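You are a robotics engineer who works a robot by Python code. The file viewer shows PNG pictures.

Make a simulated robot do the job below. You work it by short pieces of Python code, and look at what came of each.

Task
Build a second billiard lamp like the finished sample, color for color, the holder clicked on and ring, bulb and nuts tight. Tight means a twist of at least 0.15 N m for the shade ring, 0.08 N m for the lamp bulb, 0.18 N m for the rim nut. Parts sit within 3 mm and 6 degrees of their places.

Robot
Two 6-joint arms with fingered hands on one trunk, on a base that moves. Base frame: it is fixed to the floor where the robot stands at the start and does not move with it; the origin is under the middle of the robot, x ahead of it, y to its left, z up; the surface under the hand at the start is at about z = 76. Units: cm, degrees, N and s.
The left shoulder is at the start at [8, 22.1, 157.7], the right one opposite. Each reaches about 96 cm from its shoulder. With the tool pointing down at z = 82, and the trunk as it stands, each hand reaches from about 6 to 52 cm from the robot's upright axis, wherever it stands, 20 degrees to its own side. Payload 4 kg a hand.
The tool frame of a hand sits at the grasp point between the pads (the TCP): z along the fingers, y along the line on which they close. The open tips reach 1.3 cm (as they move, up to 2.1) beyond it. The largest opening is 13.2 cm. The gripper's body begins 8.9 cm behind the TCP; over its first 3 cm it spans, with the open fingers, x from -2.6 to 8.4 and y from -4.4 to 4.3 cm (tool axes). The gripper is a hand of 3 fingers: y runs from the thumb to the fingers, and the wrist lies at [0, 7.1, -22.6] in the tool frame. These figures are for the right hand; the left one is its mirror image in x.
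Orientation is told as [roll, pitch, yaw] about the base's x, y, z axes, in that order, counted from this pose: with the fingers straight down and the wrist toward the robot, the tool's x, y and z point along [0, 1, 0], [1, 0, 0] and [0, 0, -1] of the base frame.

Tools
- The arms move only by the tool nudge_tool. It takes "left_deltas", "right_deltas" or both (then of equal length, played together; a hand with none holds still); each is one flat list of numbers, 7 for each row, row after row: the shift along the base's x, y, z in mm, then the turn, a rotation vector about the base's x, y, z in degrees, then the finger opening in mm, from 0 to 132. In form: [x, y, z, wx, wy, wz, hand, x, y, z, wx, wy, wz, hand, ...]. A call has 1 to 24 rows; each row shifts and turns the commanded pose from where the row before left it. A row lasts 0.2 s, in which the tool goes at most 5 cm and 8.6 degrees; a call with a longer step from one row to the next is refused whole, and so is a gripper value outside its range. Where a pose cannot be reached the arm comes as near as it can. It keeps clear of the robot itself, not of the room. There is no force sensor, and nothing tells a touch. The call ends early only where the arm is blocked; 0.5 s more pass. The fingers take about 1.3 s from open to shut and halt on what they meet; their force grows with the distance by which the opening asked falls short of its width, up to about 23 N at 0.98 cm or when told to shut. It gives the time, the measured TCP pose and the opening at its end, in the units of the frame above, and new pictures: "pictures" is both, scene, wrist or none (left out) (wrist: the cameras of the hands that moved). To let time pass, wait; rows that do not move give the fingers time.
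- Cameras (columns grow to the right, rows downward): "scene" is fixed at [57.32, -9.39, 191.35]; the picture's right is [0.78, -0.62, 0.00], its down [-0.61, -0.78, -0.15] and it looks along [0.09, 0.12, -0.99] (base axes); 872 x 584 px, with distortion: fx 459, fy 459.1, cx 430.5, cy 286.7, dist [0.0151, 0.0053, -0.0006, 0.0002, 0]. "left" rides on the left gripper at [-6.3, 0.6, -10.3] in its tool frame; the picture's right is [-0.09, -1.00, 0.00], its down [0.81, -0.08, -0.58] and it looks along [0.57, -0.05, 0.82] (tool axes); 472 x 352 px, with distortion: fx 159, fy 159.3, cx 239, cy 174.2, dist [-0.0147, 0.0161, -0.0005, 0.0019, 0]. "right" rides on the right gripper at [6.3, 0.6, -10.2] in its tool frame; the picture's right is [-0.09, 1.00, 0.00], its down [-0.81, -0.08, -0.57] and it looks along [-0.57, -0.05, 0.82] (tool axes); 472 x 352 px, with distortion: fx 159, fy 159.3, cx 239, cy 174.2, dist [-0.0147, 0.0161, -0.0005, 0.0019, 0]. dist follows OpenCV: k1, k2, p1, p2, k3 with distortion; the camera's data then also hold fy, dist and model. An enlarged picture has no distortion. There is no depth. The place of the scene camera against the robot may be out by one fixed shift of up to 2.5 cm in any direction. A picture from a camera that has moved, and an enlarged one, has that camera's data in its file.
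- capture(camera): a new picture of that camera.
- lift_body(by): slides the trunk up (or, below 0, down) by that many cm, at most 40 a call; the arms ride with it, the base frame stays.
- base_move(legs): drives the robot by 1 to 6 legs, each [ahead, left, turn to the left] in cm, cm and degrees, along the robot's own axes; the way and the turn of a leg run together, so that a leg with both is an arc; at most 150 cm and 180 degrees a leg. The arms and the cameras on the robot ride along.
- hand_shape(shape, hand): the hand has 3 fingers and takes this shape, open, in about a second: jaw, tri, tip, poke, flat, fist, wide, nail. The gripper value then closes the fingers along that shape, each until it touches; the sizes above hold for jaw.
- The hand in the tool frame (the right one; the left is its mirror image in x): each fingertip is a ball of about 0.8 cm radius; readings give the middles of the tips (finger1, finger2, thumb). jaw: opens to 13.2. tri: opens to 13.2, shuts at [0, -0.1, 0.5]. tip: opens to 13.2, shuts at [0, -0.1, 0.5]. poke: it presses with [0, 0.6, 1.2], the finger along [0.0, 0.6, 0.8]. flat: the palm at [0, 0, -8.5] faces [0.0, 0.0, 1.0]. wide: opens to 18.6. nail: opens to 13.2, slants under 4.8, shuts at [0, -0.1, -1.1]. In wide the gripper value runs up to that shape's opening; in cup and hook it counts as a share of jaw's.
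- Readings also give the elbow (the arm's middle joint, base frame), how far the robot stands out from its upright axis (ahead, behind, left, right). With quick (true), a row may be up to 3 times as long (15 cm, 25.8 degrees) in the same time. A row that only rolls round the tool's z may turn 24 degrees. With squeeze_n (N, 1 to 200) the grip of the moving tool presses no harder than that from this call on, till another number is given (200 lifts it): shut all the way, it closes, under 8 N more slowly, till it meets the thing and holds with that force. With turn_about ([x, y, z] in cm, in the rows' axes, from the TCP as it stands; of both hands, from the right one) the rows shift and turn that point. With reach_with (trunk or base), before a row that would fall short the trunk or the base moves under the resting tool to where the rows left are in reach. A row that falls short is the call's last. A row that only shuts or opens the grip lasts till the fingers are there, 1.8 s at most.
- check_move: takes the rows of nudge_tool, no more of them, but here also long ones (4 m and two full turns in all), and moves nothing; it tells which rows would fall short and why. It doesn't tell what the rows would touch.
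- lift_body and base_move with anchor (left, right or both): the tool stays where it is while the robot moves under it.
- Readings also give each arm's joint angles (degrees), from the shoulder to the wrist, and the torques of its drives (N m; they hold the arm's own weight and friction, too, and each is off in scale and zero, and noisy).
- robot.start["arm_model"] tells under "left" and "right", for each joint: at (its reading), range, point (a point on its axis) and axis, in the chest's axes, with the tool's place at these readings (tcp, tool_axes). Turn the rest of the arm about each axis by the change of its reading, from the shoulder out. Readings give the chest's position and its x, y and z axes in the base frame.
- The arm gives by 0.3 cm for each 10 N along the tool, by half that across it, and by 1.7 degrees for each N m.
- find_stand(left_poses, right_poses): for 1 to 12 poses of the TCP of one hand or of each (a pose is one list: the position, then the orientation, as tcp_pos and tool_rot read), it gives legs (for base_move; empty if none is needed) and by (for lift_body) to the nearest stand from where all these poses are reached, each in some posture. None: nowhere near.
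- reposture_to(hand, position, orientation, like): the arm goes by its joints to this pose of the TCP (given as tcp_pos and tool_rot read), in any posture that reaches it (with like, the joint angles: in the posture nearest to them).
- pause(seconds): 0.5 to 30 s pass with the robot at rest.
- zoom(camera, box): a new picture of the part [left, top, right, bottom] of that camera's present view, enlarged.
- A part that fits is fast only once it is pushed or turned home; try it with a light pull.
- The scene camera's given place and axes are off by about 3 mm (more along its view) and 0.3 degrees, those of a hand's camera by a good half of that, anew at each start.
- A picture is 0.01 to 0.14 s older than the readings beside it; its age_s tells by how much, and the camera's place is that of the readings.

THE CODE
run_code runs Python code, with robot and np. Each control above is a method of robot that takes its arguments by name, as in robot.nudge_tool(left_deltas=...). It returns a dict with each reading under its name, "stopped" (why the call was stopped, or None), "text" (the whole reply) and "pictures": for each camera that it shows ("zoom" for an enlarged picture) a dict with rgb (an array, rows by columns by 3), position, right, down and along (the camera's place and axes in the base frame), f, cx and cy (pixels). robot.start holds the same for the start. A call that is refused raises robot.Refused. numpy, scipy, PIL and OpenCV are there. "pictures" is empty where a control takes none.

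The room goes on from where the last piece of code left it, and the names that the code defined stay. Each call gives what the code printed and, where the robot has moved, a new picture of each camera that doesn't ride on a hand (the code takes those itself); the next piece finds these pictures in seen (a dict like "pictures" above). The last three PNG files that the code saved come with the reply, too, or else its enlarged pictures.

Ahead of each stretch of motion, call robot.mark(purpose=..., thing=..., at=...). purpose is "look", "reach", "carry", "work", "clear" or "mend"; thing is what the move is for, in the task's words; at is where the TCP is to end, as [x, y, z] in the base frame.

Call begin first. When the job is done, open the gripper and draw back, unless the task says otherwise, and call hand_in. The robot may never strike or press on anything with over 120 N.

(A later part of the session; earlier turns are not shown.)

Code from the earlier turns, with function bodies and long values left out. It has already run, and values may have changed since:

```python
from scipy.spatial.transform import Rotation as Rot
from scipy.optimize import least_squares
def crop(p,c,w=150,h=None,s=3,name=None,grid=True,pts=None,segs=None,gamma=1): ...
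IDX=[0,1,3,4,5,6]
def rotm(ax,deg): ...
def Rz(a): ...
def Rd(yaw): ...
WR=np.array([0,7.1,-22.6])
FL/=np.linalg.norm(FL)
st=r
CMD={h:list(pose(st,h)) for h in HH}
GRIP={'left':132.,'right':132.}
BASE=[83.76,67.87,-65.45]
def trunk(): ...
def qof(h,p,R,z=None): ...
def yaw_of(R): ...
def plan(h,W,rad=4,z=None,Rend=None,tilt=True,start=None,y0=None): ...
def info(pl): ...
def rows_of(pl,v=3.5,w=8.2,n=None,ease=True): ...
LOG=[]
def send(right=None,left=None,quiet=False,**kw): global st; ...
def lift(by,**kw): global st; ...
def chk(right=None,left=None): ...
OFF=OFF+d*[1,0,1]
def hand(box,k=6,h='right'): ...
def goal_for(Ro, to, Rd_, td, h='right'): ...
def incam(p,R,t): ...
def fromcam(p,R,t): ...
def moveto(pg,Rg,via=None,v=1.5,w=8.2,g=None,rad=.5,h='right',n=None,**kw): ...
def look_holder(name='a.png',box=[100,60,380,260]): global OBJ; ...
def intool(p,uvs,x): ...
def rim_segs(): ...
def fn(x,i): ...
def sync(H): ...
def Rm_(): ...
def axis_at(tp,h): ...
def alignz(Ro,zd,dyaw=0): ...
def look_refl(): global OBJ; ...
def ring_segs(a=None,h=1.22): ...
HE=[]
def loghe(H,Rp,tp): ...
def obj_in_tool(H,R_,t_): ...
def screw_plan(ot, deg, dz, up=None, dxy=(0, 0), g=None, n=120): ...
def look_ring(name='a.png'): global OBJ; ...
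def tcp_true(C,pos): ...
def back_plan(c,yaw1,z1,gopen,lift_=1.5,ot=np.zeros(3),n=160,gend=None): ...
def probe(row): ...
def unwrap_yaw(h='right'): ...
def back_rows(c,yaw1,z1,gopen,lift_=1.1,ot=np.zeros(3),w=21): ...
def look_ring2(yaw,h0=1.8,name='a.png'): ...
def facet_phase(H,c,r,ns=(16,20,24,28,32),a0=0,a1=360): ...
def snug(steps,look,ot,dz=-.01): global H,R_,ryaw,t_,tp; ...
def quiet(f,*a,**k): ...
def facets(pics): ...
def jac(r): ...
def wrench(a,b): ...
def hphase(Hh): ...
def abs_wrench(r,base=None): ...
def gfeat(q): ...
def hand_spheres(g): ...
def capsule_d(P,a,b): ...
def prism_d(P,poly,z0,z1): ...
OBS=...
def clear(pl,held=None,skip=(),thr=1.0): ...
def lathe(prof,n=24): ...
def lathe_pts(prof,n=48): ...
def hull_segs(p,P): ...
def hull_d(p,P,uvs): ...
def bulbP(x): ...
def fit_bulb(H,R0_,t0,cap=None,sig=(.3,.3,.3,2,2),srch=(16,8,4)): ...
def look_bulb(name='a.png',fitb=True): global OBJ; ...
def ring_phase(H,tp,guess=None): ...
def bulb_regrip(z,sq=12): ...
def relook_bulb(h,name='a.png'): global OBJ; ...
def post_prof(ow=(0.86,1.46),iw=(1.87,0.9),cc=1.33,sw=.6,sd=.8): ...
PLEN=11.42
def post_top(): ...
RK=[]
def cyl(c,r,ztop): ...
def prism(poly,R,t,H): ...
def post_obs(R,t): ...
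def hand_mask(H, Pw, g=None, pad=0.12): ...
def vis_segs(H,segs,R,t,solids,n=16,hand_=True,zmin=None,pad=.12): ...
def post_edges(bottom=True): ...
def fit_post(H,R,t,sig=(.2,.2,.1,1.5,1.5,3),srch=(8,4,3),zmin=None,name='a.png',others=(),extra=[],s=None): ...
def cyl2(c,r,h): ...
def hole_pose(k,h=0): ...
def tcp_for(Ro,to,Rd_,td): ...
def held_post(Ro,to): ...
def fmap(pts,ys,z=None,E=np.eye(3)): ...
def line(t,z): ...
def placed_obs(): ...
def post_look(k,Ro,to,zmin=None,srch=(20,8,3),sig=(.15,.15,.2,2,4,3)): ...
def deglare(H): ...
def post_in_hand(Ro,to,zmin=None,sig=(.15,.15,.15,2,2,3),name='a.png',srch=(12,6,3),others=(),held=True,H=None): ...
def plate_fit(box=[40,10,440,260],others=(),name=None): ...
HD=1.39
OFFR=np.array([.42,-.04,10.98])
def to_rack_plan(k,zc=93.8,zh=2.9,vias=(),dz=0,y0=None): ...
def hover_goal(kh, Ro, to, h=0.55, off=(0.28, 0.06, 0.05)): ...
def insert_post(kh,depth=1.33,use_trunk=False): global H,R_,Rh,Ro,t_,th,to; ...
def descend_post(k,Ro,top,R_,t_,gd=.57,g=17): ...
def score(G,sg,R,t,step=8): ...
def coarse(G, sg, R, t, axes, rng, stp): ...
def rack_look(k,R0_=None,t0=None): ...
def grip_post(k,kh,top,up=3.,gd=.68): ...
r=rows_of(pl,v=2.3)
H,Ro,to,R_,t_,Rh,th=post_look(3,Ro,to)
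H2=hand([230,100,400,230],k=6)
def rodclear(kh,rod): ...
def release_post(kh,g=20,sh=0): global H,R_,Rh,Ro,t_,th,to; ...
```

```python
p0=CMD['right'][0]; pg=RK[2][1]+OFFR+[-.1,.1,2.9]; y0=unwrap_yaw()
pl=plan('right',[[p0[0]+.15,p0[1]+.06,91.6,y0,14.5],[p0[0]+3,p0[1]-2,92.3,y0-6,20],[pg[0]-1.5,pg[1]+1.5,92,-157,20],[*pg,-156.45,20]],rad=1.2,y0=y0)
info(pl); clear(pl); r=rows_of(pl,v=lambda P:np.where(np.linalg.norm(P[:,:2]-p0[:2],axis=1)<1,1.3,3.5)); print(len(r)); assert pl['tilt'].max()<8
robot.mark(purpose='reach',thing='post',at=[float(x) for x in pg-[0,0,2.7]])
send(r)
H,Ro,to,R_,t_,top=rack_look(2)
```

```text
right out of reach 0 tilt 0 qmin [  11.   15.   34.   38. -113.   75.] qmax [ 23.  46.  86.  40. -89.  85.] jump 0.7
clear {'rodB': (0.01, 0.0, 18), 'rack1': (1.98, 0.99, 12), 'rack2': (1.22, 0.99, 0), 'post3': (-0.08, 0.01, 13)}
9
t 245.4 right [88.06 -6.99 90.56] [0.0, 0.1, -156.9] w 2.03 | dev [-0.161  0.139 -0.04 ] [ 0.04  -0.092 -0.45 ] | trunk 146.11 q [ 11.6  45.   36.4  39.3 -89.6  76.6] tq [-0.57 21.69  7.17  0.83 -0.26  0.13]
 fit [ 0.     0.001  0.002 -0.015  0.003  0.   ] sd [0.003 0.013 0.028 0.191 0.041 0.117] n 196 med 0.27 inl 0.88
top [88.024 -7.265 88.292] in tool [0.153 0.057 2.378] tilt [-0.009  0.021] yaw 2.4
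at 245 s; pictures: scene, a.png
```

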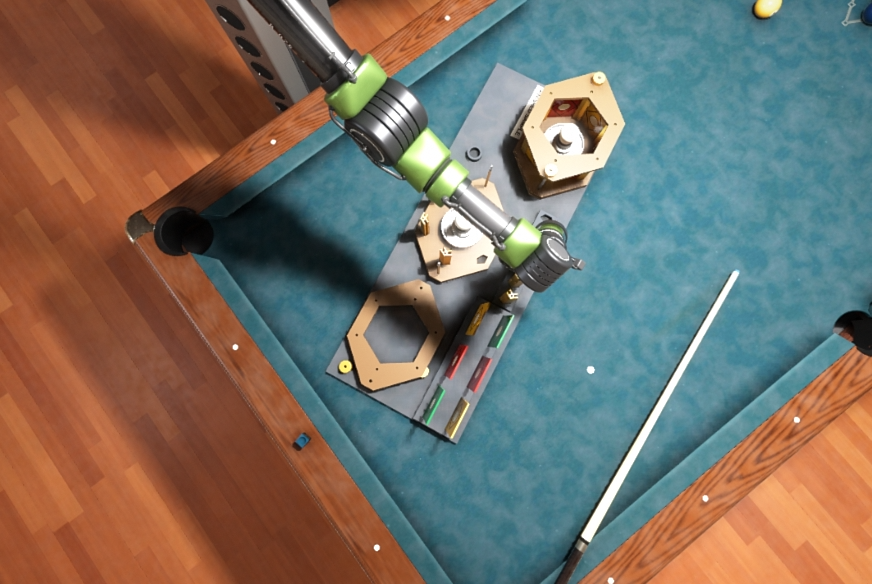

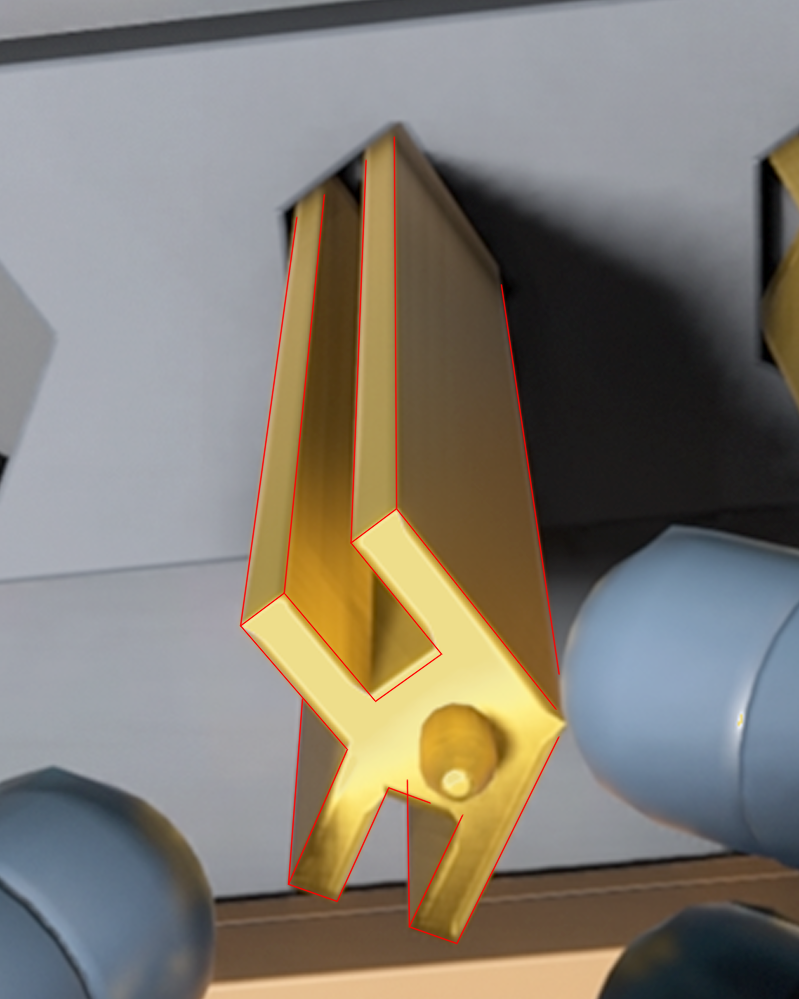

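```python
def descend_trunk(k,top,gd=.57,g=17):
    d=CMD['right'][1]@top-[0,0,gd]; print('shift',d); assert np.linalg.norm(d[:2])<.6
    send([[d[0]*10,d[1]*10,-2,0,0,0,g]],quiet=True); lift(d[2]+.2)
    return rack_look(k)
H,Ro,to,R_,t_,top=descend_trunk(2,top,gd=.3)
```

```text
shift [ 0.009 -0.163 -2.678]
t 246.9 right [87.95 -7.24 87.97] [-0.1, 0.1, -156.9] w 1.63 | dev [-0.28   0.053  0.048] [ 0.131 -0.052 -0.45 ] | trunk 143.83 q [ 11.6  46.1  33.7  39.3 -88.5  75.7] tq [-1.23 21.61  7.45  0.87 -0.1   0.05]
 fit [-0.002 -0.013 -0.013  0.152 -0.023 -0.013] sd [0.003 0.017 0.024 0.201 0.046 0.113] n 221 med 0.38 inl 0.89
top [87.977 -7.201 88.213] in tool [-0.143  0.006 -0.215] tilt [-0.916 -0.062] yaw 2.3
at 247 s; pictures: scene, a.png
```

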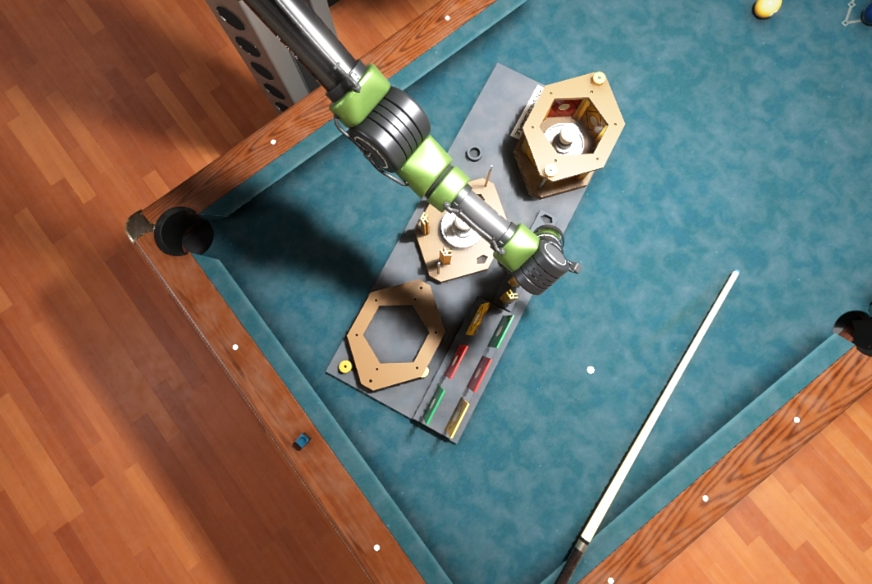

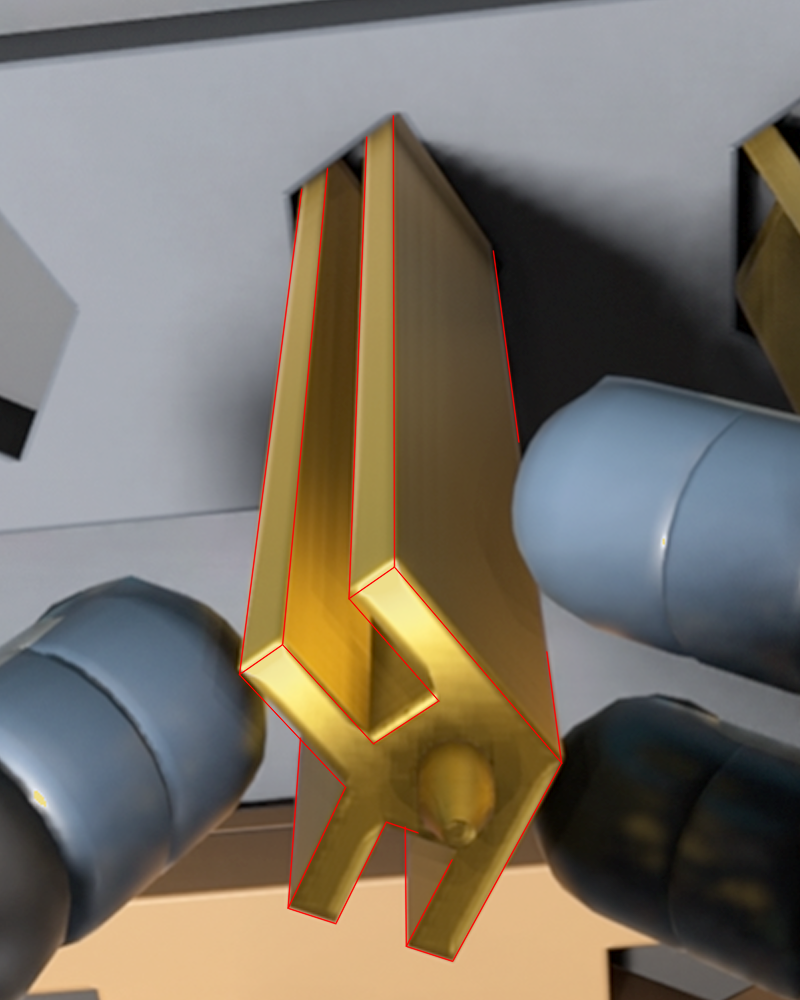

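```python
H,Ro,to,R_,t_=grip_post(2,0,np.array([0,0,-.3]))
pg,Rg=hover_goal(0,Ro,to); p0=CMD['right'][0]; yg=yaw_of(Rg); print(pg,yg)
E=Rd(yg).T@Rg
print(np.arange(-160,41,10))
fmap([np.array([*p0[:2],91.6])*(1-t)+t*np.array([*pg[:2],91.6]) for t in np.linspace(0,1,11)],np.arange(-160,41,10),None,E)
```

```text
width 0.65
t 249.6 right [87.86 -7.22 90.98] [0.0, 0.1, -156.9] w 0.66 | dev [-0.37   0.073  0.058] [ 0.04  -0.092 -0.45 ] | trunk 143.85 q [ 11.7  43.6  43.4  39.4 -94.   80.1] tq [-1.45 22.46  7.55  1.   -0.26  0.14]
 fit [ 0.     0.    -0.    -0.     0.     0.001] sd [0.002 0.    0.006 0.052 0.028 0.107] n 227 med 0.29 inl 0.92
top in tool [-0.009  0.023 -0.373] foot [-0.004 -0.329 11.041] tilt [-0.029  1.768] yaw -1.2
[90.934 13.184 90.55 ] 24.83582743471898
[-160 -150 -140 -130 -120 -110 -100  -90  -80  -70  -60  -50  -40  -30  -20  -10    0   10   20   30   40]
[88.2 -7.3 91.6] ....xxxxxxxxxxx......
[88.5 -5.2 91.6] ......xxxxxx.........
[88.8 -3.2 91.6] .....666666666o......
[89.  -1.1 91.6] ....66666666666o.....
[89.3  0.9 91.6] ...o666666666666.....
[89.6  2.9 91.6] ...6666666666666o....
[89.9  5.  91.6] ...66666666666666....
[90.1  7.  91.6] ...66666666666666o...
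[90.4  9.1 91.6] ...666666666666666...
[90.7 11.1 91.6] ...666666666666666...
[90.9 13.2 91.6] ...666666666666666o..
at 250 s; pictures: scene, a.png
```

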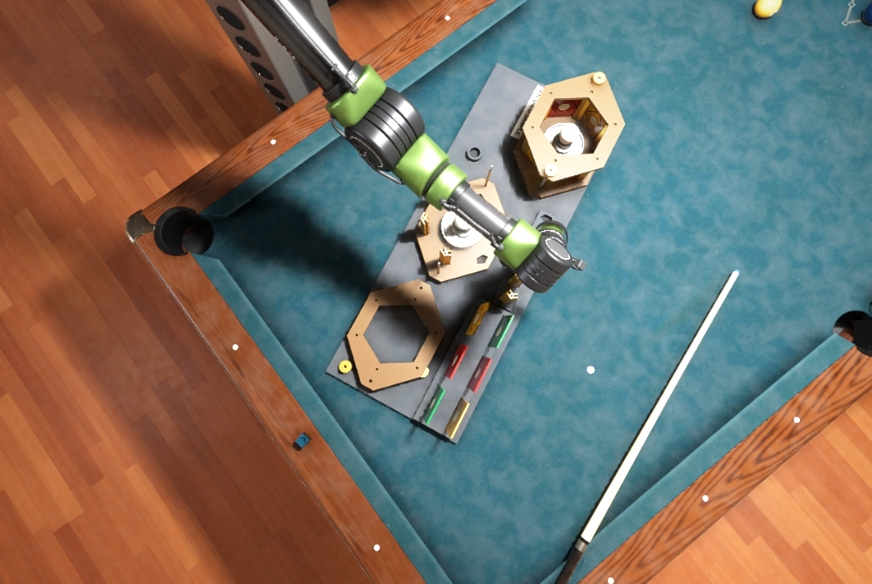

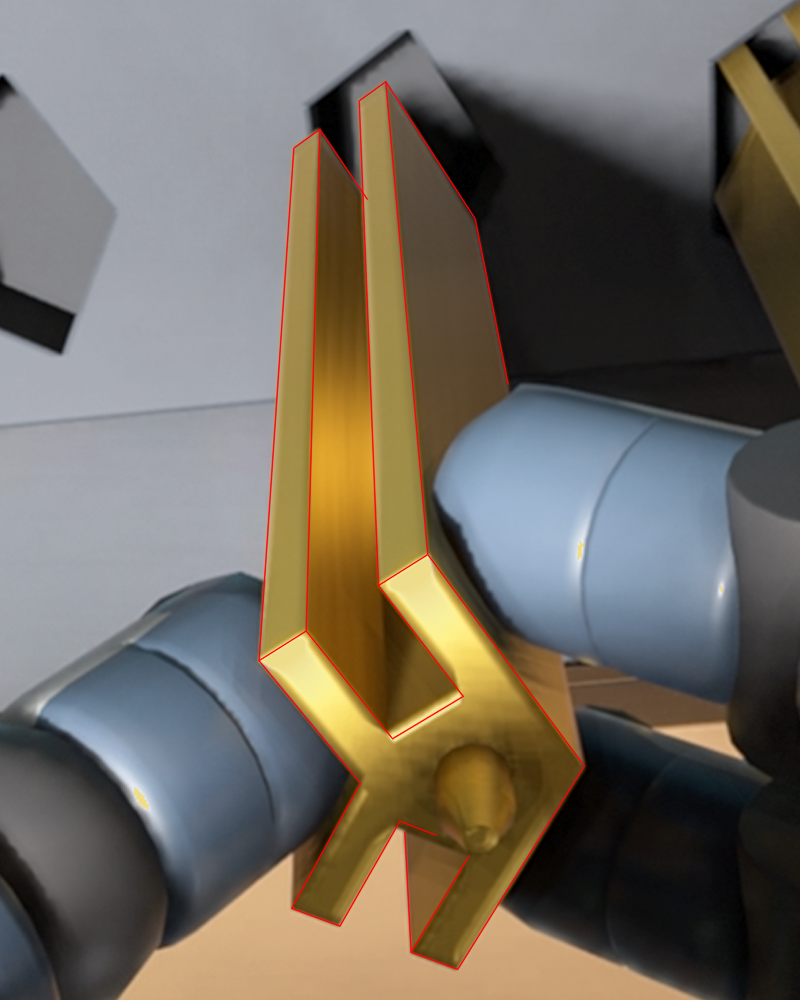

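```python
pl=plan('right',[[88.5,-5.3,91.4,-118,0],[88.75,-4.35,91.5,-78,0],[89,-4.3,91.5,-35,0],[90.2,-.5,91.7,6,0],[91.3,8,91.8,27,0],[pg[0]-.15,pg[1]-.6,pg[2]+.7,yg+2,0],[*pg,yg,0]],rad=2.5,Rend=Rg)
info(pl); clear(pl,held_post(Ro,to),thr=1); r=rows_of(pl,v=2.5); print(len(r)); chk(r)
```

```text
right out of reach 0 tilt 25 qmin [ -16.   12.   25.  -40. -119.  -91.] qmax [ 11.  54.  94.  39. -94.  80.] jump 1.8
clear {'rodA': (1.01, 0.99, 3), 'plate': (0.62, 0.99, 'held'), 'bulb': (2.1, 0.95, 'held'), 'rackbar': (1.56, 0.0, 'held')}
29
right hand would fall short: row 10, 11, 12, 13, 14, 21, 23, 24 (row 10: joint 5 at its end (1 is at the shoulder); short by 0.3 cm and 8.0 degrees; another posture of the arm reaches the last pose; with reach_with the robot looks for a place from which the rows are in reach)
at 250 s; pictures: scene
```

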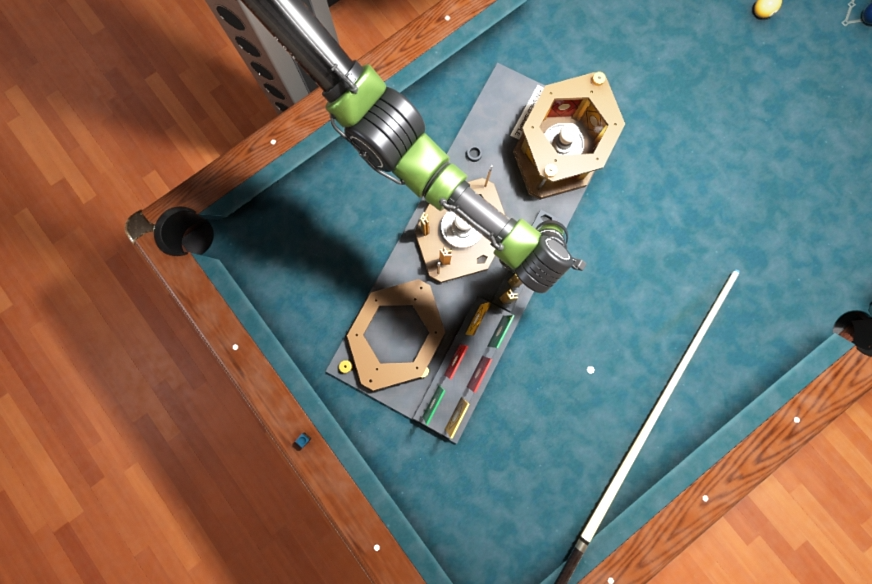

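```python
from scipy.sparse import lil_matrix
from scipy.interpolate import CubicSpline
def bik(P,R,z=None,base=None):
    x,y,hd=BASE if base is None else base; z=trunk() if z is None else z
    Rb=Rz(hd)@rotm((0,1,0),.3); p=(P-[x,y,z])@Rb-OFF; R=Rb.T@R
    w=p+R@WR-np.array([7.4,-22.08,.04]); az=np.arctan2(w[:,1],w[:,0]); r=np.hypot(w[:,0],w[:,1]); L0=np.hypot(r,w[:,2]); L1,L2=37.69,34.41; L=np.minimum(L0,L1+L2-.02)
    el=np.arctan2(w[:,2],r); a1=np.arccos((L1**2+L*L-L2**2)/(2*L1*L)); a2=np.arccos((L2**2+L*L-L1**2)/(2*L2*L))
    q2=np.degrees(el-a1)+84; q4=np.degrees(el+a2)+96.12-q2; ef=q2+q4-89.8
    Rf=Rot.from_euler('ZY',np.c_[az,-np.radians(ef)]).as_matrix(); Rr=Rf.transpose(0,2,1)@R; a=Rr@FL
    q6=-np.arccos(np.clip(a[:,0],-1,1)); q5=np.arctan2(a[:,1],-a[:,2]); R6=Rot.from_euler('XY',np.c_[q5,-q6]).as_matrix(); xx=np.einsum('nji,nj->ni',R6,Rr[:,:,0])
    return np.c_[-np.degrees(az),q2,q4,np.degrees(q5),np.degrees(q6),np.degrees(np.arctan2(xx[:,2],xx[:,1]))],L0
print(bik(CMD['right'][0][None],CMD['right'][1][None]),qof('right',*CMD['right']))
RD0=Rd(0)
def Rs_of(X): return Rot.from_rotvec(np.c_[X[:,4:6],np.zeros(len(X))],degrees=True).as_matrix()@Rot.from_euler('z',X[:,3:4],degrees=True).as_matrix()@RD0
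def x_of(p,R,yguess):
    zt=-R[:,2]; ax=np.cross([0,0,1],zt); s=np.linalg.norm(ax); rv=ax/max(s,1e-12)*np.arctan2(s,zt[2])
    R2=Rot.from_rotvec(-rv).as_matrix()@R; y=np.degrees(np.arctan2(R2[1,1],R2[0,1])); return np.r_[p,yguess+(y-yguess+180)%360-180,np.degrees(rv[:2])]
def opt_path(vias,pg,Rg,yg,G=None,held=None,z=None,wt=.25,margin=1.3,skip=(),M=34,start=None,y0=None,slope=.45,q6=-112.5,Lmax=70.9,nfev=50,vert=(0,0)):
    p0,R0_=start or CMD['right']; y0=unwrap_yaw() if y0 is None else y0
    a=x_of(p0,R0_,y0); b=x_of(pg,Rg,yg); W=np.array([a[:4]]+[list(v)[:4] for v in vias]+[b[:4]]); wv=np.array([1,1,1,.35,.35,.35])
    d=np.r_[0,np.cumsum(np.linalg.norm(np.diff(W,axis=0)*wv[:4],axis=1))]; s=np.linspace(0,d[-1],M); ds=d[-1]/(M-1)
    X0=np.c_[np.array([np.interp(s,d,W[:,k]) for k in range(4)]).T,np.linspace(a[4:],b[4:],M)]; T0=X0[:,4:].copy()
    g0=GRIP['right']; Gf=(lambda t:np.full(len(t),g0)) if G is None else (lambda t:np.interp(t,*G))
    def spheres(t):
        gs=Gf(t); S=np.array([hand_spheres(max(g,st['right_width']*10) if held is not None else g) for g in gs])
        return S if held is None else np.concatenate([S,np.broadcast_to(held,(len(t),*held.shape))],1)
    def dist(X,S,keys):
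        Pw=(X[:,None,:3]+np.einsum('nij,nkj->nki',Rs_of(X),S[...,:3])).reshape(-1,3)
        return np.array([(OBS[k](Pw).reshape(len(X),-1)-S[...,3]).min(1) for k in keys]).T
    M2=2*M-1; t2=np.linspace(0,1,M2); S=spheres(t2); mid=lambda X:np.insert(X,np.arange(1,M),(X[1:]+X[:-1])/2,0)
    keys=[k for k in OBS if k not in skip]; D0=dist(mid(X0),S,keys); kk=D0.min(0)<7; keys=[k for k,u in zip(keys,kk) if u]; D0=D0[:,kk]
    s2=t2*d[-1]; MG=np.minimum(margin,np.minimum(D0[0]+slope*np.maximum(0,s2-vert[0])[:,None],D0[-1]+slope*np.maximum(0,d[-1]-s2-vert[1])[:,None]))
    q0,L0=bik(X0[[0,-1],:3],Rs_of(X0[[0,-1]]),z); q6=min(q6,q0[:,4].min()); Lmax=max(Lmax,L0.max())
    wa=np.exp(-(s/max(vert[0],1e-3))**2)*(vert[0]>0); wb=np.exp(-((d[-1]-s)/max(vert[1],1e-3))**2)*(vert[1]>0)
    def parts(x):
        X=np.r_[[a],x.reshape(-1,6),[b]]; q,L=bik(X[:,:3],Rs_of(X),z); h=lambda v:np.maximum(v,0); Xw=X*wv
        A=np.c_[(X[:,4:]-T0)*wt*np.sqrt(ds)*.2,h(q6-q[:,4])*1.5,h(L-Lmax)*12,h(np.abs(q[:,5])-168)*1.,h(np.abs(q[:,3])-150),(Xw-a*wv)[:,[0,1,3,4,5]]*wa[:,None]*6,(Xw-b*wv)[:,[0,1,3,4,5]]*wb[:,None]*6]
        return X,A,np.diff(Xw,axis=0)/np.sqrt(ds),np.diff(Xw,2,axis=0)*2.2/ds**1.5,h(MG-dist(mid(X),S,keys))*5
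    f=lambda x:np.concatenate([v.ravel() for v in parts(x)[1:]])
    x0=X0[1:-1].ravel(); _,A,B,C,D=parts(x0); dep=[[i] for i in range(M) for _ in range(A.shape[1])]+[[i,i+1] for i in range(M-1) for _ in range(6)]+[[i,i+1,i+2] for i in range(M-2) for _ in range(6)]+[[i//2,(i+1)//2] for i in range(M2) for _ in range(D.shape[1])]
    J=lil_matrix((len(dep),len(x0)))
    for r_,ix in enumerate(dep):
        for i in ix:
            if 0<i<M-1: J[r_,6*(i-1):6*i]=1
    from scipy.optimize._numdiff import approx_derivative, group_columns
    J=J.tocsr(); gr=group_columns(J); jac=lambda x:approx_derivative(f,x,method='2-point',abs_step=1e-4,sparsity=(J,gr)).toarray()
    sol=least_squares(f,x0,jac=jac,x_scale=np.tile(1/wv,M-2),max_nfev=nfev,ftol=1e-4); X=parts(sol.x)[0]
    t=np.linspace(0,1,240); Xd=CubicSpline(np.linspace(0,1,M),X)(t)
    pl=dict(h='right',P=Xd[:,:3],R=list(Rs_of(Xd)),G=Gf(t),tilt=np.linalg.norm(Xd[:,4:]-np.linspace(a[4:],b[4:],240),axis=1),z=z,X=Xd)
    info(pl); G_=pl['G']; clear(dict(pl,G=np.maximum(G_,st['right_width']*10) if held is not None else G_),held,skip=skip,thr=margin-1.3); return pl
import time; t0=time.time()
pl=opt_path([[88.75,-4.35,91.5,-78],[90.2,-.5,91.7,6],[91.3,8,91.8,27]],pg,Rg,yg,held=held_post(Ro,to),wt=1.)
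print(time.time()-t0); print(pl['X'][::16].round(1)); r=rows_of(pl,v=2.5); print(len(r)); chk(r)
```

```text
(array([[ 11.163,  44.332,  42.029,  39.05 , -93.571,  79.776]]), array([69.663])) [ 11.163  44.332   0.     42.029  39.05  -93.571  79.776]
right out of reach 0 tilt 9 qmin [ -16.   12.   33.  -40. -113.  -88.] qmax [ 11.  50.  93.  39. -94.  80.] jump 1.5
clear {'rodA': (0.91, 0.99, 3), 'plate': (0.68, 0.99, 'held'), 'bulb': (1.29, 0.94, 'held'), 'rackbar': (1.28, 0.35, 'held')}
10.64966607093811
[[  88.2   -7.3   90.9 -156.4    0.    -0. ]
 [  88.5   -6.4   91.  -144.7   -0.    -0.1]
 [  88.9   -5.5   91.  -133.    -0.    -0.2]
 [  89.3   -4.6   91.  -121.6   -0.1   -0.4]
 [  89.8   -3.9   90.9 -110.    -1.3   -0.8]
 [  90.4   -4.4   90.6  -96.    -4.9   -1.9]
 [  90.4   -5.4   90.6  -74.7   -8.1   -3.7]
 [  89.5   -5.4   90.6  -50.6   -6.5   -4. ]
 [  89.2   -4.4   90.7  -33.6   -2.4   -2.4]
 [  89.5   -3.3   90.6  -22.1   -0.3   -1.2]
 [  89.8   -2.    90.7  -11.7   -0.1   -1.2]
 [  90.1   -0.    91.2   -2.    -0.2   -1.4]
 [  90.2    2.7   91.6    6.2   -0.3   -1.6]
 [  90.2    6.    91.8   13.1   -0.2   -1.7]
 [  90.2    9.5   91.8   19.4   -0.1   -2. ]]
26
every row is in reach
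at 250 s; pictures: scene
```

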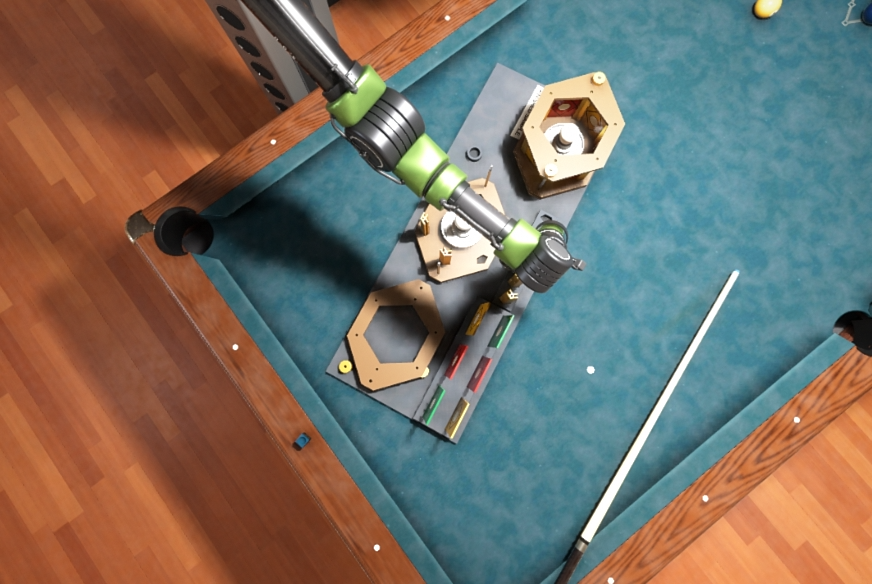

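```python
send(r)
H,Ro,to,R_,t_,Rh,th=post_look(0,Ro,to); rodclear(0,'rodA')
```

```text
t 255.9 right [90.83 13.25 90.53] [-1.1, -1.5, 24.4] w 0.57 | dev [-0.104  0.066 -0.02 ] [-0.223  0.008 -0.439] | trunk 143.85 q [ -15.3   11.8   93.8  -40.2 -110.8  -87.1] tq [-1.83 11.51  7.01  0.32 -0.47 -0.19]
 fit [-0.    -0.    -0.001 -0.002 -0.003  0.008] sd [0.002 0.    0.006 0.052 0.029 0.128] n 219 med 0.35 inl 0.86
top in tool [-0.009 -0.02  -0.36 ] foot [ 0.069 -0.171 11.058] tilt [-0.394  0.758] yaw -2.2
 fit [ 0.028 -0.025 -0.036 -0.     0.     0.019] sd [0.01  0.006 0.014 0.    0.    0.054] n 99 med 0.39 inl 0.80
foot in hole frame [ 0.293 -0.01   0.606] rot [-0.699 -0.809 -1.176]
0.35 [ 0.263  0.12   0.057 -0.063]
0.7 [ 0.136 -0.014 -0.078 -0.133]
1.0 [ 0.095 -0.052 -0.115 -0.163]
1.33 [-0.043 -0.107 -0.119 -0.163]
at 256 s; pictures: scene, b.png, a.png
```

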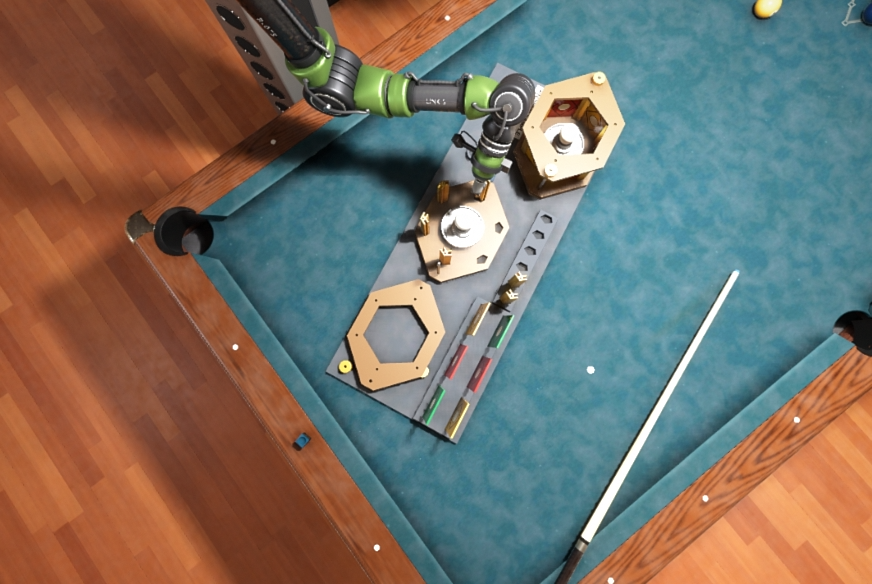

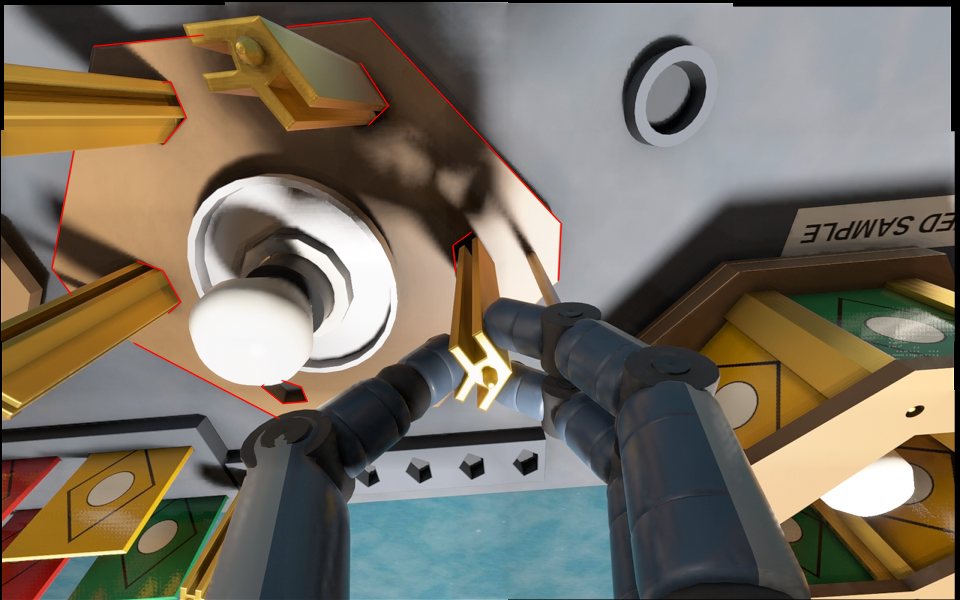

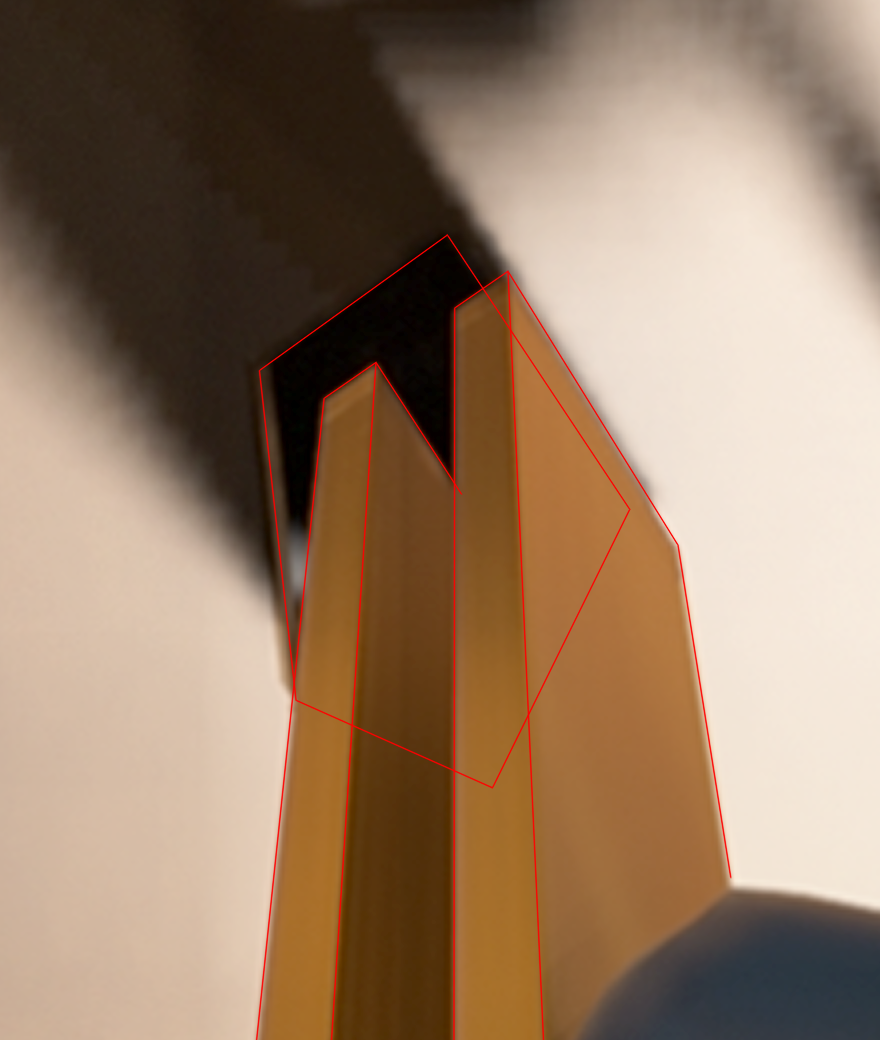

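```python
insert_post(0,depth=1.0)
```

```text
fit [-0.    -0.    -0.    -0.001 -0.001 -0.005] sd [0.002 0.    0.006 0.05  0.028 0.129] n 215 med 0.33 inl 0.85
top in tool [-0.01  -0.028 -0.359] foot [ 0.044 -0.149 11.06 ] tilt [-0.272  0.606] yaw -2.3
 fit [-0.05  -0.134  0.037 -0.     0.    -0.253] sd [0.01  0.007 0.014 0.    0.    0.067] n 104 med 0.61 inl 0.84
foot in hole frame [0.141 0.151 0.203] rot [ 0.158 -0.536 -0.125]
 fit [ 0.    -0.     0.     0.     0.     0.003] sd [0.002 0.    0.006 0.049 0.028 0.122] n 214 med 0.33 inl 0.90
top in tool [-0.01  -0.018 -0.358] foot [ 0.067 -0.155 11.061] tilt [-0.389  0.683] yaw -2.2
 fit [-0.024  0.08   0.051 -0.     0.    -0.054] sd [0.009 0.006 0.013 0.    0.    0.057] n 105 med 0.48 inl 0.83
foot in hole frame [-0.086 -0.134  0.202] rot [0.076 0.283 0.179]
 fit [-0.    -0.    -0.    -0.001 -0.     0.001] sd [0.002 0.    0.006 0.056 0.028 0.12 ] n 214 med 0.36 inl 0.90
top in tool [-0.01  -0.019 -0.359] foot [ 0.049 -0.155 11.062] tilt [-0.297  0.685] yaw -2.1
 fit [ 0.039 -0.105  0.121 -0.     0.    -0.083] sd [0.01  0.007 0.013 0.    0.    0.064] n 103 med 0.51 inl 0.79
foot in hole frame [-0.161  0.008  0.072] rot [-0.113  0.346  0.228]
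Traceback (most recent call last):
  File "code137", line 1, in <module>
    insert_post(0,depth=1.0)
    ~~~~~~~~~~~^^^^^^^^^^^^^
  File "code121", line 8, in insert_post
    assert np.abs(e[:2]).max()<.12
           ^^^^^^^^^^^^^^^^^^^^^^^
AssertionError
at 259 s; pictures: scene, b.png, a.png
```

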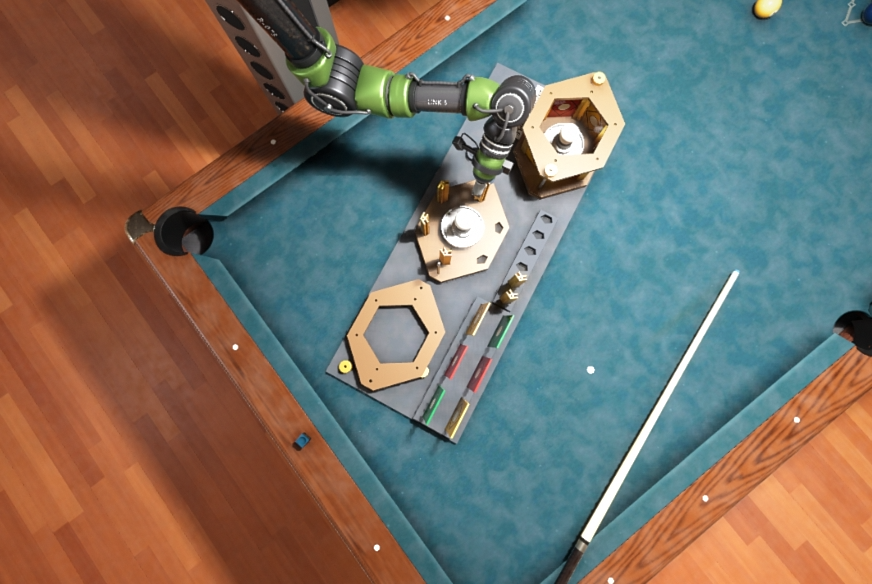

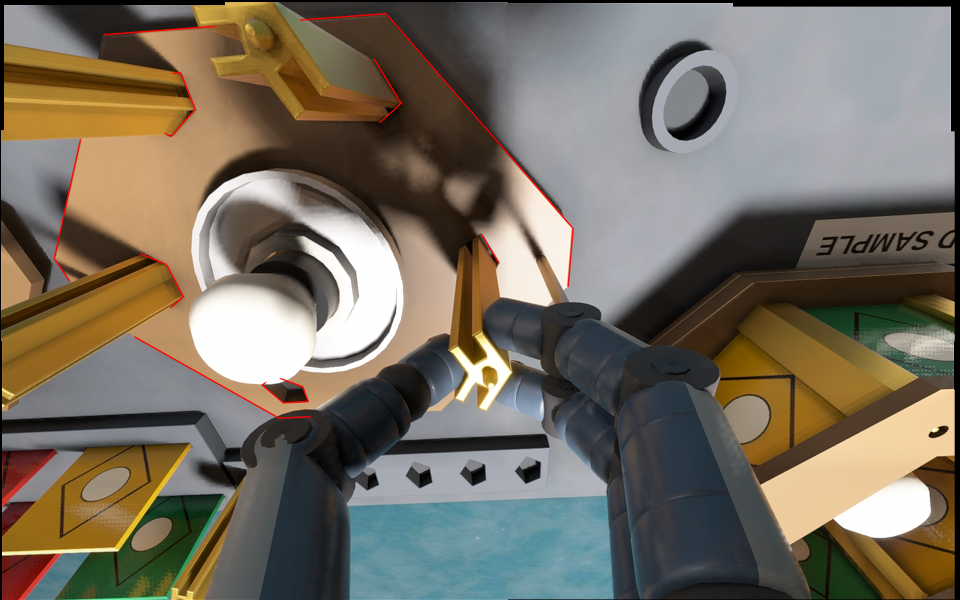

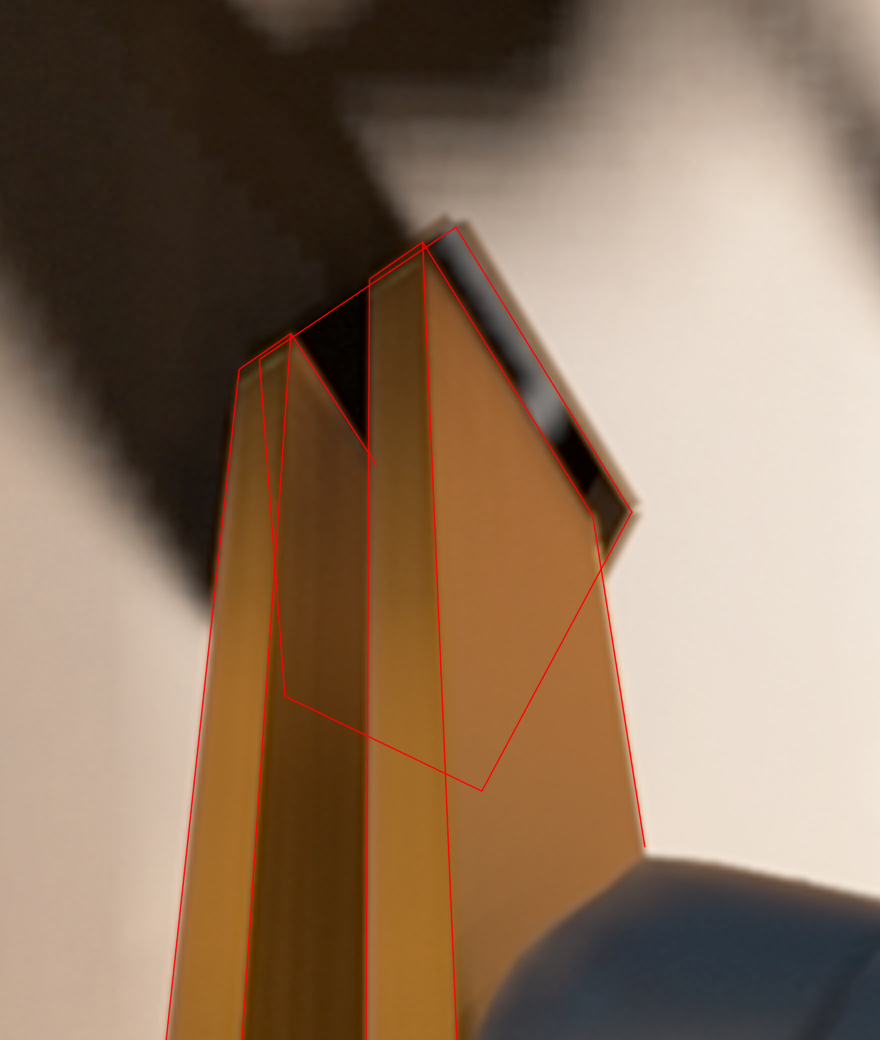

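```python
prev=None
for e in HE[-26:]:
    p_,R2=tcp_true(*e[:2]); rv=Rot.from_matrix(R2@e[5].T).as_rotvec(degrees=True); f=p_+R2@[0,0,11]-(e[4]+e[5]@[0,0,11])
    print(round(yaw_of(e[5])),'cmd step',None if prev is None else (e[4]-prev).round(2),'err',(p_-e[4]).round(2),rv.round(2),'foot err',f.round(2),'reading err',(e[2]-p_).round(2)); prev=e[4]
for r_,c_ in LOG[-5:]:
    print(np.array(r_['right_joint angles'])[IDX],(qof('right',*c_['right'])[IDX]).round(2))
```

```text
4 cmd step None err [-0.19 -0.04  0.16] [-0.2   0.01  0.04] foot err [-0.19 -0.08  0.16] reading err [ 0.15 -0.05  0.02]
4 cmd step [0. 0. 0.] err [-0.19 -0.04  0.16] [-0.2   0.01  0.03] foot err [-0.19 -0.08  0.16] reading err [ 0.15 -0.06  0.02]
-8 cmd step [ 0.01  0.03 -0.22] err [-0.21 -0.04  0.31] [-0.31 -0.24  0.24] foot err [-0.17 -0.1   0.31] reading err [ 0.06  0.11 -0.02]
-8 cmd step [0.  0.  0.4] err [-0.15 -0.05 -0.04] [-0.12 -0.18 -0.02] foot err [-0.11 -0.07 -0.04] reading err [ 0.09  0.09 -0.04]
85 cmd step [0.88 8.98 3.37] err [-0.3   0.02 -0.03] [ 0.06 -0.17 -0.32] foot err [-0.26  0.03 -0.03] reading err [ 0.02 -0.08  0.04]
85 cmd step [0. 0. 0.] err [-0.3   0.02 -0.03] [ 0.06 -0.17 -0.32] foot err [-0.26  0.03 -0.03] reading err [ 0.02 -0.07  0.04]
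85 cmd step [0. 0. 0.] err [-0.3   0.02 -0.03] [ 0.06 -0.17 -0.32] foot err [-0.26  0.03 -0.03] reading err [ 0.02 -0.07  0.04]
86 cmd step [ 0.29  0.05 -0.5 ] err [-0.27 -0.18 -0.05] [ 0.47 -0.08 -0.44] foot err [-0.25 -0.09 -0.04] reading err [-0.05  0.01 -0.07]
86 cmd step [0. 0. 0.] err [-0.34 -0.05 -0.12] [ 0.09 -0.19 -0.21] foot err [-0.31 -0.04 -0.12] reading err [ 0.03 -0.11 -0.  ]
86 cmd step [ 0.05  0.07 -0.54] err [-0.35  0.03 -0.14] [ 0.24 -0.14 -0.  ] foot err [-0.32  0.08 -0.14] reading err [ 0.09 -0.05  0.08]
86 cmd step [-0.01 -0.05 -1.  ] err [-0.39 -0.02 -0.02] [ 0.29 -0.18  0.05] foot err [-0.35  0.04 -0.02] reading err [ 0.07 -0.04 -0.14]
86 cmd step [0. 0. 0.] err [-0.37 -0.02 -0.07] [ 0.25 -0.21  0.06] foot err [-0.33  0.03 -0.06] reading err [ 0.07 -0.05 -0.15]
147 cmd step [-8.46 -3.64  1.76] err [-0.31 -0.1  -0.07] [0.07 0.12 0.11] foot err [-0.33 -0.09 -0.07] reading err [ 0.13  0.05 -0.02]
147 cmd step [ 0.02  0.04 -0.33] err [-0.39 -0.08 -0.05] [ 0.1  -0.07  0.22] foot err [-0.38 -0.06 -0.05] reading err [ 0.07 -0.1  -0.05]
147 cmd step [ 0.04 -0.04 -0.53] err [-0.37 -0.14 -0.08] [ 0.05 -0.03  0.23] foot err [-0.36 -0.13 -0.08] reading err [ 0.09  0.06 -0.  ]
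147 cmd step [ 0.01  0.05 -0.95] err [-0.34 -0.13 -0.06] [0.01 0.02 0.18] foot err [-0.34 -0.13 -0.06] reading err [ 0.01 -0.11 -0.13]
147 cmd step [0. 0. 0.] err [-0.36 -0.15 -0.08] [0.02 0.01 0.19] foot err [-0.36 -0.15 -0.08] reading err [ 0.02 -0.09 -0.13]
-155 cmd step [-1.11 -9.16  2.2 ] err [-0.34 -0.06 -0.03] [ 0.23  0.32 -0.04] foot err [-0.4  -0.01 -0.03] reading err [ 0.07 -0.05 -0.  ]
-154 cmd step [ 0.02 -0.03 -0.38] err [-0.29 -0.04 -0.07] [0.23 0.17 0.  ] foot err [-0.32  0.   -0.07] reading err [ 0.16 -0.14  0.01]
-154 cmd step [-0.04 -0.05 -0.48] err [-0.32 -0.06 -0.07] [0.3  0.21 0.01] foot err [-0.36 -0.01 -0.07] reading err [-0.    0.18 -0.02]
-154 cmd step [ 0.01  0.03 -0.65] err [-0.45 -0.04 -0.06] [ 0.2   0.19 -0.03] foot err [-0.49 -0.01 -0.06] reading err [0.14 0.02 0.07]
-154 cmd step [0.07 0.03 0.  ] err [-0.45  0.04 -0.15] [0.27 0.12 0.05] foot err [-0.47  0.09 -0.15] reading err [ 0.09 -0.    0.05]
25 cmd step [16.74  7.34  1.51] err [-0.17  0.13  0.02] [-0.22 -0.05 -0.22] foot err [-0.16  0.09  0.02] reading err [ 0.07 -0.06 -0.04]
26 cmd step [-0.07 -0.17 -0.44] err [-0.18  0.26  0.05] [ 0.19 -0.3  -0.25] foot err [-0.13  0.29  0.06] reading err [ 0.14 -0.1  -0.03]
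26 cmd step [ 0.01 -0.13 -0.03] err [-0.16  0.1   0.09] [ 0.06 -0.13 -0.2 ] foot err [-0.13  0.11  0.09] reading err [-0.05 -0.02  0.01]
26 cmd step [-0.03  0.15 -0.03] err [-0.26  0.09 -0.01] [-0.09  0.17 -0.02] foot err [-0.29  0.08 -0.01] reading err [ 0.04 -0.24 -0.04]
[   2.1   49.5   33.1   -7.6 -113.6  -12.8] [   1.82   49.59   32.86   -7.32 -112.88  -12.77]
[ -15.3   11.8   93.8  -40.2 -110.8  -87.1] [ -15.69   12.13   93.44  -39.83 -110.88  -87.17]
[ -15.2   12.2   92.5  -40.3 -110.3  -88.1] [ -15.8    12.47   92.1   -40.42 -110.05  -88.05]
[ -15.5   12.4   92.   -41.2 -109.9  -88.1] [ -15.99   12.59   91.77  -40.96 -109.85  -87.98]
[ -15.5   12.1   92.3  -41.2 -109.8  -88. ] [ -15.95   12.32   92.13  -40.68 -109.93  -87.78]
at 259 s; pictures: none, as the robot has not moved
```

```python
prev=None
for e,z in zip(HE[-22:],[146.2]*18+[143.85]*4):
    p_,R2=tcp_true(*e[:2]); qc=bik(e[4][None],e[5][None],z)[0][0]; qt=bik(p_[None],R2[None],z)[0][0]
    print(round(yaw_of(e[5])),'dq',None if prev is None else (qc-prev).round(2),'err',(qt-qc).round(2)); prev=qc
```

```text
85 dq None err [ 0.53 -0.26  0.2   0.26  0.15 -0.11]
85 dq [0. 0. 0. 0. 0. 0.] err [ 0.53 -0.26  0.2   0.26  0.15 -0.12]
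85 dq [0. 0. 0. 0. 0. 0.] err [ 0.53 -0.26  0.2   0.26  0.15 -0.11]
86 dq [-0.75 -1.09 -0.15 -0.74  2.8   0.9 ] err [ 0.76  0.26 -0.23  0.51 -0.26 -0.39]
86 dq [0. 0. 0. 0. 0. 0.] err [ 0.71 -0.23  0.02  0.42  0.39 -0.34]
86 dq [-0.28 -0.18 -0.77 -0.52  0.8   0.87] err [ 0.7  -0.27  0.05  0.58  0.33 -0.58]
86 dq [ 0.06 -0.08 -1.6  -0.2   1.57  0.64] err [ 0.87 -0.2   0.2   0.78  0.18 -0.89]
86 dq [0. 0. 0. 0. 0. 0.] err [ 0.83 -0.23  0.14  0.75  0.3  -0.81]
147 dq [ 28.53   3.62  -0.37  53.3  -10.78 269.61] err [ 0.48  0.18 -0.26  0.12 -0.29 -0.53]
147 dq [-0.36 -0.29 -0.23 -0.53  0.84 -0.14] err [ 0.77  0.15 -0.23  0.46 -0.47 -0.83]
147 dq [-0.07 -0.03 -0.86  0.06  0.81 -0.39] err [ 0.7   0.21 -0.34  0.4  -0.38 -0.85]
147 dq [-0.03 -0.21 -1.39  0.16  1.4  -0.79] err [ 0.62  0.18 -0.27  0.29 -0.33 -0.74]
147 dq [0. 0. 0. 0. 0. 0.] err [ 0.66  0.22 -0.34  0.32 -0.33 -0.79]
-155 dq [  3.17  24.09 -24.81   7.63 -35.88 -50.08] err [ 0.26  0.22 -0.34 -0.33 -0.26 -0.15]
-154 dq [ 0.41 -0.46 -0.09  0.53  0.67 -1.52] err [ 0.27  0.2  -0.38 -0.2  -0.22 -0.22]
-154 dq [ 0.05  0.03 -0.84 -0.21  0.61 -0.58] err [ 0.28  0.28 -0.51 -0.24 -0.25 -0.22]
-154 dq [-0.02 -0.09 -0.95 -0.25  0.83 -0.67] err [ 0.45  0.18 -0.35 -0.25 -0.3  -0.35]
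-154 dq [-0.09 -0.05  0.07  0.02  0.04  0.09] err [ 0.48  0.1  -0.39 -0.22 -0.31 -0.47]
25 dq [ -39.07   -3.17   10.91  -77.51    0.17 -162.22] err [ 0.01 -0.4   0.55 -0.09 -0.07  0.17]
26 dq [-0.12  0.34 -1.35 -0.59  0.83 -0.89] err [ 0.15 -0.44  0.76  0.3  -0.32 -0.03]
26 dq [-0.19  0.12 -0.33 -0.53  0.2   0.08] err [ 0.14 -0.24  0.51  0.1  -0.23 -0.08]
26 dq [ 0.04 -0.27  0.36  0.27 -0.08  0.2 ] err [ 0.07 -0.34  0.4  -0.22 -0.02 -0.15]
at 259 s; pictures: none, as the robot has not moved
```

```python
def insert_post(kh,depth=1.33,tol=.075,tries=2):
    global H,Ro,to,R_,t_,Rh,th
    e=Rh.T@(t_-th); rot=lambda:np.degrees(Rot.from_matrix(Rh.T@R_).magnitude())
    for it in range(tries):
        if np.linalg.norm(e[:2])<tol and rot()<1.5: break
        big=np.linalg.norm(e[:2])>.2 or rot()>.9
        if big: pg,Rg=goal_for(R_,t_,Rh,th+[0,0,.2])
        else: pg,Rg=CMD['right'][0]+Rh@[-e[0]*.75,-e[1]*.75,np.clip(.15-e[2],-.4,.05)],CMD['right'][1]
        moveto(pg,Rg,n=2 if big else 1,quiet=True)
        H,Ro,to,R_,t_,Rh,th=post_look(kh,Ro,to,srch=(10,5,3)); e=Rh.T@(t_-th)
    assert np.linalg.norm(e[:2])<tol+.035,'off'
    z0=(to+Ro[:,2]*PLEN)[2]
    lift(-.35-e[2])
    H,Ro,to,R_,t_,Rh,th=post_look(kh,Ro,to,srch=(10,5,3),zmin=79.); e=Rh.T@(t_-th)
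    assert e[2]<-.17 and abs((to+Ro[:,2]*PLEN)[2]-z0)<.1,'not in'
    lift(-depth-e[2])
    H,Ro,to,R_,t_,Rh,th=post_look(kh,Ro,to,srch=(10,5,3),zmin=79.)
insert_post(0,depth=1.0,tries=1)
```

```text
fit [-0.    -0.     0.     0.    -0.002  0.   ] sd [0.002 0.    0.006 0.065 0.03  0.125] n 215 med 0.38 inl 0.88
top in tool [-0.01  -0.02  -0.356] foot [ 0.048 -0.155 11.066] tilt [-0.289  0.678] yaw -2.2
 fit [ 0.05  -0.114  0.111 -0.     0.    -0.079] sd [0.009 0.007 0.013 0.    0.    0.058] n 100 med 0.55 inl 0.77
foot in hole frame [-0.163  0.037  0.086] rot [-0.105  0.337  0.123]
Traceback (most recent call last):
  File "code140", line 18, in <module>
    insert_post(0,depth=1.0,tries=1)
    ~~~~~~~~~~~^^^^^^^^^^^^^^^^^^^^^
  File "code140", line 11, in insert_post
    assert np.linalg.norm(e[:2])<tol+.035,'off'
           ^^^^^^^^^^^^^^^^^^^^^^^^^^^^^^
AssertionError: off
at 259 s; pictures: scene, b.png, a.png
```

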